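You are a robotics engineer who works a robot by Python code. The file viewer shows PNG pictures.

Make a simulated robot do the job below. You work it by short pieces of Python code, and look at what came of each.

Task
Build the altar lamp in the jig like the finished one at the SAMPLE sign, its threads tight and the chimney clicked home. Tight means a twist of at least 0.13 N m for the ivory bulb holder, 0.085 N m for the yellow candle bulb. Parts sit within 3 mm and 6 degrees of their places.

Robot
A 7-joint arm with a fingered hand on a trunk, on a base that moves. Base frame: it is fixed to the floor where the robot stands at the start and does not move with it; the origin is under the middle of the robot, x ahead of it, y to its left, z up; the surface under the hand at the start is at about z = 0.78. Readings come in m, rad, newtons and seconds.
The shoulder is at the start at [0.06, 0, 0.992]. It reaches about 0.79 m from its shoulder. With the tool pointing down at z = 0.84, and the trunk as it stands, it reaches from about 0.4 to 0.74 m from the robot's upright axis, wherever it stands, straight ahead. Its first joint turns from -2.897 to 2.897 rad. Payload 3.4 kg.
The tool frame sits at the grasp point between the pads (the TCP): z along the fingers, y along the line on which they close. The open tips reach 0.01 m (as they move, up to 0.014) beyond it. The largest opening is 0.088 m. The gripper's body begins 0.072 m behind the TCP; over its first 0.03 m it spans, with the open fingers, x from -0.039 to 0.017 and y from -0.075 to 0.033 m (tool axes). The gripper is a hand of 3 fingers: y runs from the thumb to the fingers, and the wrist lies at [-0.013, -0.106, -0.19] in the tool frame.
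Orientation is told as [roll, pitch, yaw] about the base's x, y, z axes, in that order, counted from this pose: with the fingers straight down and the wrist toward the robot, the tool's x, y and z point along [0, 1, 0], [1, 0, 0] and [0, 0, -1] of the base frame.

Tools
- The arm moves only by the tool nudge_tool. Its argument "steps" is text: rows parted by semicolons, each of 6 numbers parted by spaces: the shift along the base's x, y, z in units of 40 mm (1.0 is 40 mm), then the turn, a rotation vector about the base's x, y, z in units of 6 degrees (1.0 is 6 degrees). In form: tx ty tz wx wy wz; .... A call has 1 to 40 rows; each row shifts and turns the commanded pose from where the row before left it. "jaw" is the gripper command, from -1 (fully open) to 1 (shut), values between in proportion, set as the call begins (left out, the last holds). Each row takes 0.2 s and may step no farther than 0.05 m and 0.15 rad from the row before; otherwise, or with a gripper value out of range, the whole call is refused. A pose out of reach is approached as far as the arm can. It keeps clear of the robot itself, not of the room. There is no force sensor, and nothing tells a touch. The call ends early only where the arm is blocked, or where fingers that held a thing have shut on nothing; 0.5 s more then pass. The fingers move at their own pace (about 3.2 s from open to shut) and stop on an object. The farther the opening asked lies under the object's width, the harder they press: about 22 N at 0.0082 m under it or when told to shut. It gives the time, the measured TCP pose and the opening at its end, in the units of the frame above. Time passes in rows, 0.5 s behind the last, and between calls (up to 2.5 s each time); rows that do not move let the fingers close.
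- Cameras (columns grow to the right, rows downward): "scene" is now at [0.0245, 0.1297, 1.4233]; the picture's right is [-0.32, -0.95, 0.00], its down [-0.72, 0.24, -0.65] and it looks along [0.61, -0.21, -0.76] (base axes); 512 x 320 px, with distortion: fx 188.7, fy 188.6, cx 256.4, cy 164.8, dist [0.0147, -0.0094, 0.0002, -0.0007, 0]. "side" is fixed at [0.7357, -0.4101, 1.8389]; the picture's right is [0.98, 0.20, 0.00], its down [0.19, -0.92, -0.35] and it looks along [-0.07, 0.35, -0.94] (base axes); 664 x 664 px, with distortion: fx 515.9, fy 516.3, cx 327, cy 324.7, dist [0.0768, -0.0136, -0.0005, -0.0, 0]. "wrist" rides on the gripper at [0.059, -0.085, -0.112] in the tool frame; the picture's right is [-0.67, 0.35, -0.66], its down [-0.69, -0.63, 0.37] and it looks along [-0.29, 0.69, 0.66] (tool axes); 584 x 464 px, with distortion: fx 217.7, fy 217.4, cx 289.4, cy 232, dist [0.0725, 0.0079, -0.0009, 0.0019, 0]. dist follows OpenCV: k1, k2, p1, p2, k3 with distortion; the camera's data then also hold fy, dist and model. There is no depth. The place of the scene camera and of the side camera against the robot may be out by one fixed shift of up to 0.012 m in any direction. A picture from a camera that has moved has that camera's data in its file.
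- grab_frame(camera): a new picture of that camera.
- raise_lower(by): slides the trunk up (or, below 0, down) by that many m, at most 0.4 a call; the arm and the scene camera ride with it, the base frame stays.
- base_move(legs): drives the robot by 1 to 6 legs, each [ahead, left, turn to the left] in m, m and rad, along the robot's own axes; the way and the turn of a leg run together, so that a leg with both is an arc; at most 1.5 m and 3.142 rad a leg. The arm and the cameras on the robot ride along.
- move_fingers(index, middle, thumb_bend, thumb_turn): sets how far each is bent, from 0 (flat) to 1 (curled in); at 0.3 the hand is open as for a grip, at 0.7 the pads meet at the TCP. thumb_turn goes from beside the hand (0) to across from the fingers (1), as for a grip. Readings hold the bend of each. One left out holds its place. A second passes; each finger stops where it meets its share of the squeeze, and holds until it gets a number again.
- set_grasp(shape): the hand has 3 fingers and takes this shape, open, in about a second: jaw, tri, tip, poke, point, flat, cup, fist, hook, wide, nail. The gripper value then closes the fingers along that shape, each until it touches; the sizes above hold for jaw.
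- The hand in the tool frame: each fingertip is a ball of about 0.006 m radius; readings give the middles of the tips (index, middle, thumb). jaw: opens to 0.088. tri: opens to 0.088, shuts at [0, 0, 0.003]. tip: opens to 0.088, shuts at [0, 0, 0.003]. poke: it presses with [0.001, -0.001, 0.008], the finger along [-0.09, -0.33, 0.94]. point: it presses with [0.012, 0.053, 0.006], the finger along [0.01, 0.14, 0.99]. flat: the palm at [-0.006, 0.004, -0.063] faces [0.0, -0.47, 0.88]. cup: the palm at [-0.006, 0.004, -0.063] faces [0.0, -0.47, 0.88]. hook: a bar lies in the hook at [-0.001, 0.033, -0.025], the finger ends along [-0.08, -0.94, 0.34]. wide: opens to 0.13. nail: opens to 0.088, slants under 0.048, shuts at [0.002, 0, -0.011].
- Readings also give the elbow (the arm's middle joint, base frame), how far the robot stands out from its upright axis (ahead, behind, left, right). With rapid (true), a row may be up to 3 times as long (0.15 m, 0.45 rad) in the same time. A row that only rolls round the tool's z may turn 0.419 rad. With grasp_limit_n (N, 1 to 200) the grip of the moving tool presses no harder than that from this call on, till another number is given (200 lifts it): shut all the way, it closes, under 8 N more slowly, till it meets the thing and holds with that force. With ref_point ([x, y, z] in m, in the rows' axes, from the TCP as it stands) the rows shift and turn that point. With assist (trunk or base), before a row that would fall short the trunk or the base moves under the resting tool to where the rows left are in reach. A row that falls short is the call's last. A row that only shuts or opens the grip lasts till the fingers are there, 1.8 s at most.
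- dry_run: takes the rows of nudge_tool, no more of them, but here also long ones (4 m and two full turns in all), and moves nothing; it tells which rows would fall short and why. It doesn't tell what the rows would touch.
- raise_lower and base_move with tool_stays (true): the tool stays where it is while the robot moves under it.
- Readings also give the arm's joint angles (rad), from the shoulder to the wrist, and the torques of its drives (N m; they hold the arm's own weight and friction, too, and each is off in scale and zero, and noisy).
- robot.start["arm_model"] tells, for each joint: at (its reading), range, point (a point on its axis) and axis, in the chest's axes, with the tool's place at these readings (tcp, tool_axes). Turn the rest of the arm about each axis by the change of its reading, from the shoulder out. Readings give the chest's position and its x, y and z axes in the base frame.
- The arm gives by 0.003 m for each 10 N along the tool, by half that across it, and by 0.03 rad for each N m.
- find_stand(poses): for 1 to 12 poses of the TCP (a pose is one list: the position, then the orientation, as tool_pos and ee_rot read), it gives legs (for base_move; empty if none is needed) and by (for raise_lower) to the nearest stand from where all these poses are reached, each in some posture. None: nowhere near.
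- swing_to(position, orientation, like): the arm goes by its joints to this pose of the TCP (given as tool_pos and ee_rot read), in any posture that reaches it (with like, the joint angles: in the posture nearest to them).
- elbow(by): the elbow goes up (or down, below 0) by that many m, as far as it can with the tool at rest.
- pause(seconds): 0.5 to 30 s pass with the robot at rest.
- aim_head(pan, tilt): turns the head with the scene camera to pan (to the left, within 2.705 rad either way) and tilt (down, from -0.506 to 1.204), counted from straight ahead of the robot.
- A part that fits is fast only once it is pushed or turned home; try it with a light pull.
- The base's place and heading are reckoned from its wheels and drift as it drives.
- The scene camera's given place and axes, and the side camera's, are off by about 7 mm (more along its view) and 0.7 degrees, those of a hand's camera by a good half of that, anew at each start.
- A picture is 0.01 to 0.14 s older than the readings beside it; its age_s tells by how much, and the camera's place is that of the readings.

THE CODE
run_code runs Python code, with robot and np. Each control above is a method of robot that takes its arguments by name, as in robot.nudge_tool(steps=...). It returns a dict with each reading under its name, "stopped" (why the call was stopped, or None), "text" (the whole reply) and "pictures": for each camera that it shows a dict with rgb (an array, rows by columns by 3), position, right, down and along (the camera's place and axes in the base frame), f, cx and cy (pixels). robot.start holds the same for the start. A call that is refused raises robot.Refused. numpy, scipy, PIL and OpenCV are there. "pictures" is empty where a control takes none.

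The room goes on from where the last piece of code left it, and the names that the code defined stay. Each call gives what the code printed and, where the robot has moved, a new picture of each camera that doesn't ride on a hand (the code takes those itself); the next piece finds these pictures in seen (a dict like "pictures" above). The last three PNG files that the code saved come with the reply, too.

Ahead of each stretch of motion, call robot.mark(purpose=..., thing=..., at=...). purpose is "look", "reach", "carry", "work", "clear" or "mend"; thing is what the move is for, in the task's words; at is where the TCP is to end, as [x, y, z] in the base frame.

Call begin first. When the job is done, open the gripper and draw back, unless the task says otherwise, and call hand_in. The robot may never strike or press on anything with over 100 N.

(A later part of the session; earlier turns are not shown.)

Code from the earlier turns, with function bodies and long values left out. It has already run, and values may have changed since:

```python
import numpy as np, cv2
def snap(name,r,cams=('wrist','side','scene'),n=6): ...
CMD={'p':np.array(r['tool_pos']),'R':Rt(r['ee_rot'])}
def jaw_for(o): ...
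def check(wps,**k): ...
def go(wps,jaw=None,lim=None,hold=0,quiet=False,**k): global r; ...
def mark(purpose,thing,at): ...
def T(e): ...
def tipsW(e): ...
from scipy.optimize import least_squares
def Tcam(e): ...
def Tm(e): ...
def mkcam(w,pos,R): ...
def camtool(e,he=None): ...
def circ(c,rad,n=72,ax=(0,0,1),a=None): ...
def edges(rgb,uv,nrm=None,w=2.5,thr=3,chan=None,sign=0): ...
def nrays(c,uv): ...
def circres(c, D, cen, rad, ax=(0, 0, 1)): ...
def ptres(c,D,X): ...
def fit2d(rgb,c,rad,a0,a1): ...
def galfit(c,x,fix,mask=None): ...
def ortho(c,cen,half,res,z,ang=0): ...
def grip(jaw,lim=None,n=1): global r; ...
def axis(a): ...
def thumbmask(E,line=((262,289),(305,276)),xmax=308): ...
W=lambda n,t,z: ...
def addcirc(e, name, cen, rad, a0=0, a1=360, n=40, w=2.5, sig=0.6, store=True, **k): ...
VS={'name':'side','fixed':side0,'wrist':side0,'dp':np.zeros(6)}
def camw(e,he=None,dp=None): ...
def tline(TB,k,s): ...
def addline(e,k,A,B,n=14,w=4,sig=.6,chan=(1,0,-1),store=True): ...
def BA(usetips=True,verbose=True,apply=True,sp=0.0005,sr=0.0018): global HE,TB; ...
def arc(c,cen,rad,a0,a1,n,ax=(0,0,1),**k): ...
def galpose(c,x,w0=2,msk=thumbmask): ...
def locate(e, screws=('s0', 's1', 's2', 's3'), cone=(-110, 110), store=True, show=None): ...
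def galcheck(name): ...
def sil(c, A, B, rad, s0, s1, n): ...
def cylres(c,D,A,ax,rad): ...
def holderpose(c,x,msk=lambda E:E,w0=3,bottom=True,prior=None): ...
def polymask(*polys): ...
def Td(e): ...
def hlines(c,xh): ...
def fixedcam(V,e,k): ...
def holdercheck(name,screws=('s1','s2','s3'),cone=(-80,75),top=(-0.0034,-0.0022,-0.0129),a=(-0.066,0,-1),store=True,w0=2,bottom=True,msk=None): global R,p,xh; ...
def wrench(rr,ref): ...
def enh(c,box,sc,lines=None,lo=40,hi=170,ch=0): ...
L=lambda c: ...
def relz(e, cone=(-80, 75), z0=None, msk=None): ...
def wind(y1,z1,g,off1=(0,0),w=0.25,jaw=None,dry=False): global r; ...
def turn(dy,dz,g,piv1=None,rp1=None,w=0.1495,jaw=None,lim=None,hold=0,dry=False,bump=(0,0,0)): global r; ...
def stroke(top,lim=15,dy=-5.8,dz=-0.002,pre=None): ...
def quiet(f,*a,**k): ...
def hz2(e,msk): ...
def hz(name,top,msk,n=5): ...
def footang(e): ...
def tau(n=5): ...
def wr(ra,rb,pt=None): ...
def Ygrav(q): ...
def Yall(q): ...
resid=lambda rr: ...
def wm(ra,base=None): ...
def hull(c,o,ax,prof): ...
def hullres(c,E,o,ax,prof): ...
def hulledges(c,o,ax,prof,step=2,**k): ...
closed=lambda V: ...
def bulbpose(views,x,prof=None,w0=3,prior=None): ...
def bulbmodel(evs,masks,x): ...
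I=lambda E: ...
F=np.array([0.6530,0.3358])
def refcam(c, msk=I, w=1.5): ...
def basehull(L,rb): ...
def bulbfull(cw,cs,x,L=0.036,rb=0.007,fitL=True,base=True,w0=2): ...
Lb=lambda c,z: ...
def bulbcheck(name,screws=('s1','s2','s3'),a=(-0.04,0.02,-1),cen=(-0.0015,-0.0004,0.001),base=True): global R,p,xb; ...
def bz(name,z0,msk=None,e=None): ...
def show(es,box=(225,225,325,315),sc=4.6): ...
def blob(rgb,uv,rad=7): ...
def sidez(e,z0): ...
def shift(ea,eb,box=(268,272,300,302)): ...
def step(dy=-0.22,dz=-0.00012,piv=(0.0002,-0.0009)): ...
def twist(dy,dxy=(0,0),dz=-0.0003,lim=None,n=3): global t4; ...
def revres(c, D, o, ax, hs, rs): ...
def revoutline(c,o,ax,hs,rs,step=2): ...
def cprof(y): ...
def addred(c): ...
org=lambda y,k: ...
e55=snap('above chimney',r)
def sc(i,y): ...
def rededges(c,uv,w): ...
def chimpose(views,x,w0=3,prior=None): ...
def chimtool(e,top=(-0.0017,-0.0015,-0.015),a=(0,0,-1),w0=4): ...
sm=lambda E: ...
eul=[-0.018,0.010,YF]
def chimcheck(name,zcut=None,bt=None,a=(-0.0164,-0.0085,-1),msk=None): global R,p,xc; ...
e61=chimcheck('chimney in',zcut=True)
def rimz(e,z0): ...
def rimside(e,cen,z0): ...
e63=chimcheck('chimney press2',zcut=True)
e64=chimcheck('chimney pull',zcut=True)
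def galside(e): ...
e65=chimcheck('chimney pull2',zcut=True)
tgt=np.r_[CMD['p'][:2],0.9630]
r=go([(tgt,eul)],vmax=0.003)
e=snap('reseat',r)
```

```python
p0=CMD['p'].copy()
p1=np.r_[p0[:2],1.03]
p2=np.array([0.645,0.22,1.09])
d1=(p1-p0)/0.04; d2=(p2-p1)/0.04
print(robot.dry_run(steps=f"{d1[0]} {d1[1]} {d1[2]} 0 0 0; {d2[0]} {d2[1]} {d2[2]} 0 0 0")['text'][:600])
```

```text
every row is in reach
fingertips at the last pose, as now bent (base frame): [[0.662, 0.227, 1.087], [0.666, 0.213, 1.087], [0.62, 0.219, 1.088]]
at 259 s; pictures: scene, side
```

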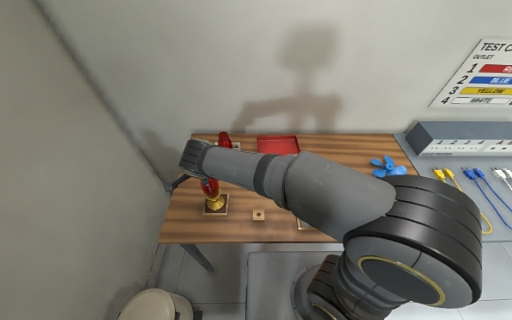

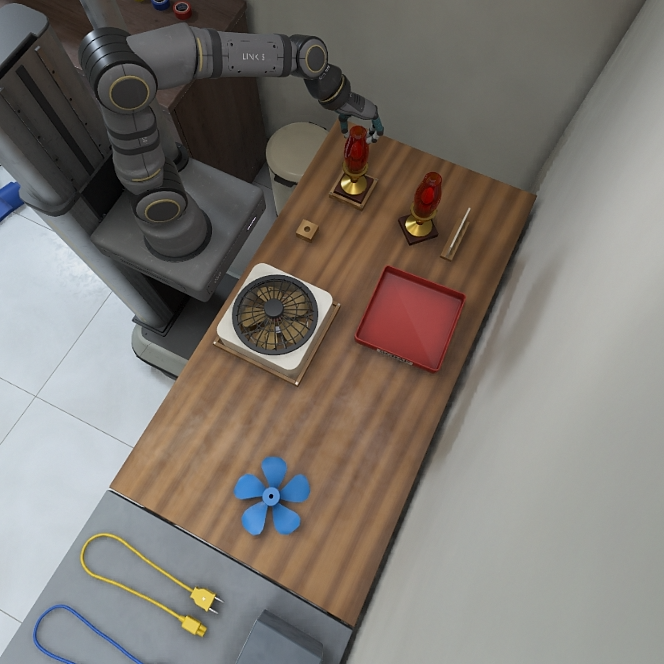

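```python
p2=np.array([0.615,0.33,1.085])
mark('clear','red chimney',p2)
r=grip(jaw_for(0.07))
print(r['opening'], r['fingertips'])
if r['opening']>0.06:
    r=go([(p1,eul),(p2,eul)],jaw=-1,vmax=0.015)
    e=snap('final',r)
    print(rimside(e,F,0.98), galside(e))
```

```text
{'time_s': 259.9, 'stopped': None, 'tool_pos': [0.6557, 0.3396, 0.963], 'ee_rot': [-0.018, 0.01, 0.099], 'opening': 0.0693}
  tips [[0.0048, 0.0417, 0.0035], [-0.0098, 0.0397, 0.0033], [0.0001, -0.0418, 0.002]] bend [0.38, 0.39, 0.39, 0.99]
  q [-0.841, 0.002, 0.098, 1.998, -0.565, 0.679, 0.937] tau [0.04, -6.16, 0.68, -4.79, -0.18, -0.25, 0.04] chest [0.2372, 0.127, 0.9921]
  cmd [0.6556 0.339  0.963 ] [-0.018  0.01   0.1  ] err mm [0.1439 0.6373 0.    ]
0.0693 [[0.0048, 0.0417, 0.0035], [-0.0098, 0.0397, 0.0033], [0.0001, -0.0418, 0.002]]
{'time_s': 262.6, 'stopped': None, 'tool_pos': [0.6159, 0.3301, 1.0849], 'ee_rot': [-0.02, 0.011, 0.1], 'opening': 0.0829}
  tips [[0.006, 0.0495, 0.0024], [-0.0108, 0.0488, 0.0033], [-0.0003, -0.0499, 0.0009]] bend [0.3, 0.31, 0.33, 0.98]
  q [-0.948, -0.197, 0.042, 1.808, -0.422, 1.044, 0.75] tau [0.16, -4.59, 0.63, -5.34, -0.17, -0.22, 0.0] chest [0.2371, 0.1269, 0.9923]
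  cmd [0.615 0.33  1.085] [-0.018  0.01   0.1  ] err mm [ 0.9  0.1 -0.1]
[979.2191   0.5464] [np.float64(808.458012002727)]
at 263 s; pictures: scene, side
```

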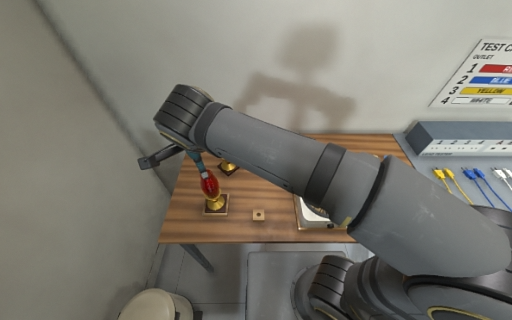

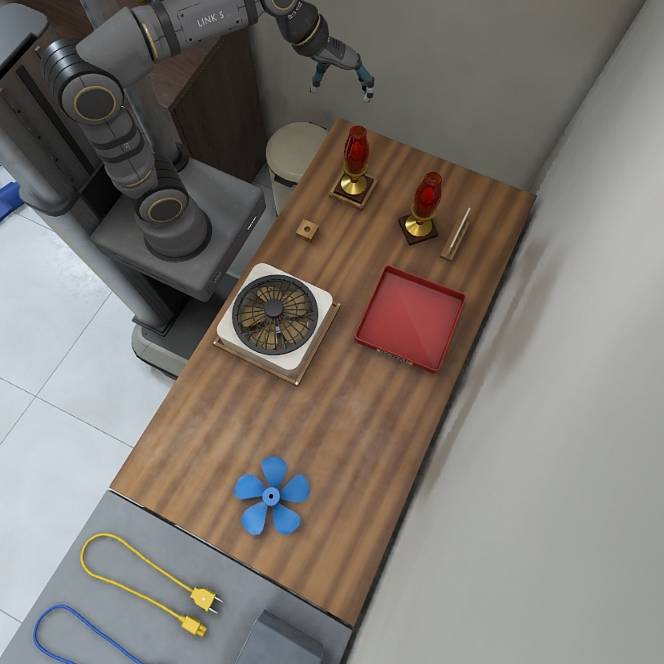

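```python
ps=robot.grab_frame(camera='side')['pictures']['side']
pw=robot.grab_frame(camera='wrist')['pictures']['wrist']
from PIL import Image
Image.fromarray(np.asarray(ps['rgb']).astype(np.uint8)).crop((290,105,490,265)).resize((1200,960),Image.LANCZOS).save('a.png')
Image.fromarray(np.asarray(pw['rgb']).astype(np.uint8)).resize((1168,928),Image.LANCZOS).save('b.png')
```

```text
at 263 s; pictures: a.png, b.png
```

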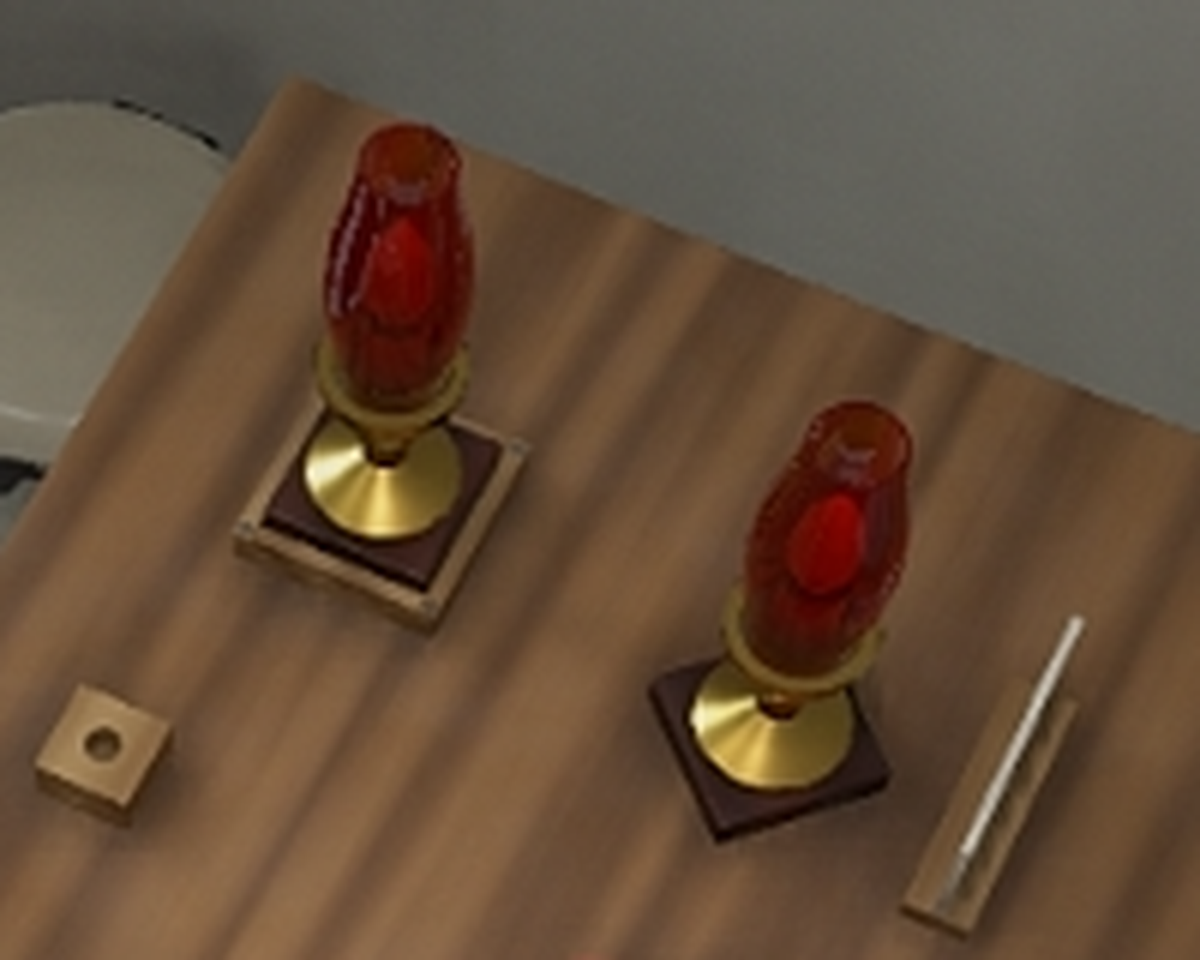

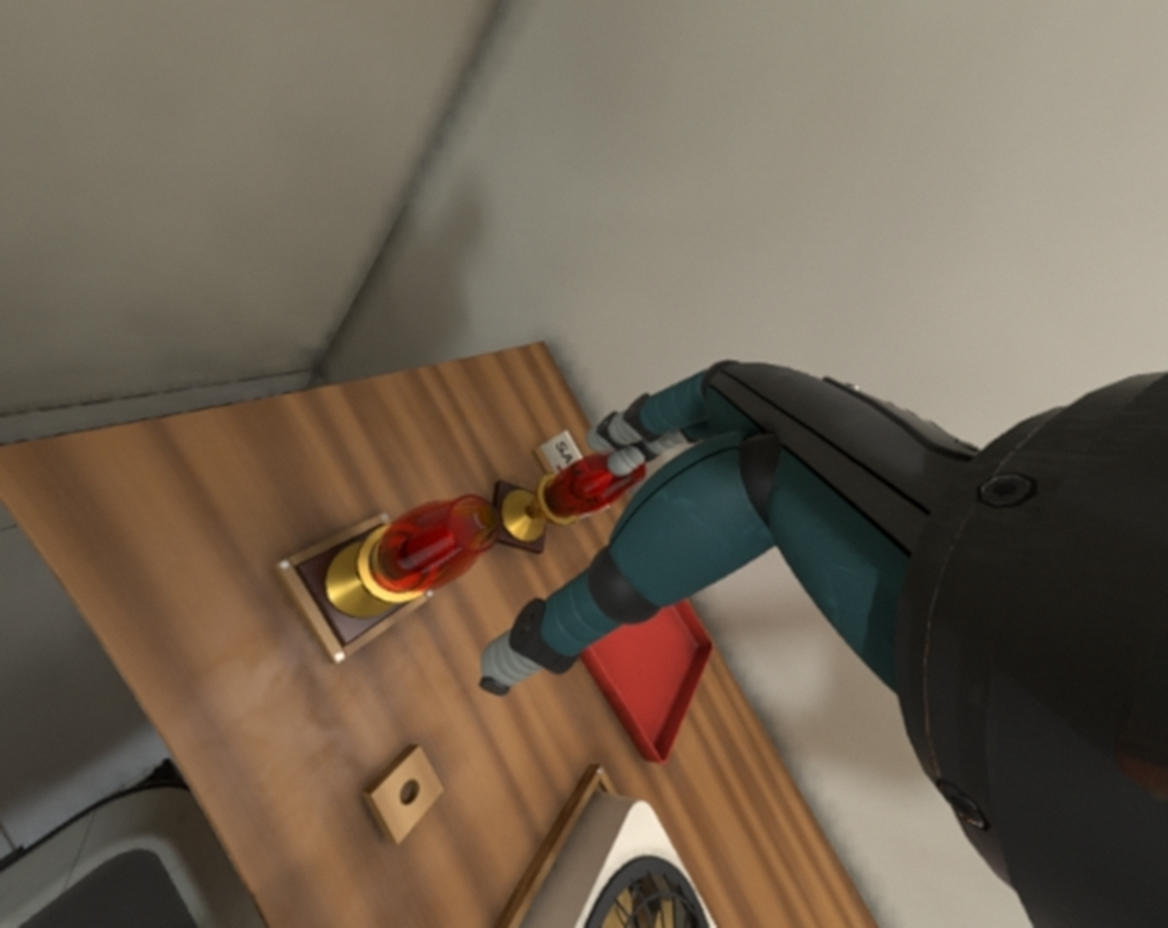

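Request:
hand_in()

```text
Handed in.
```

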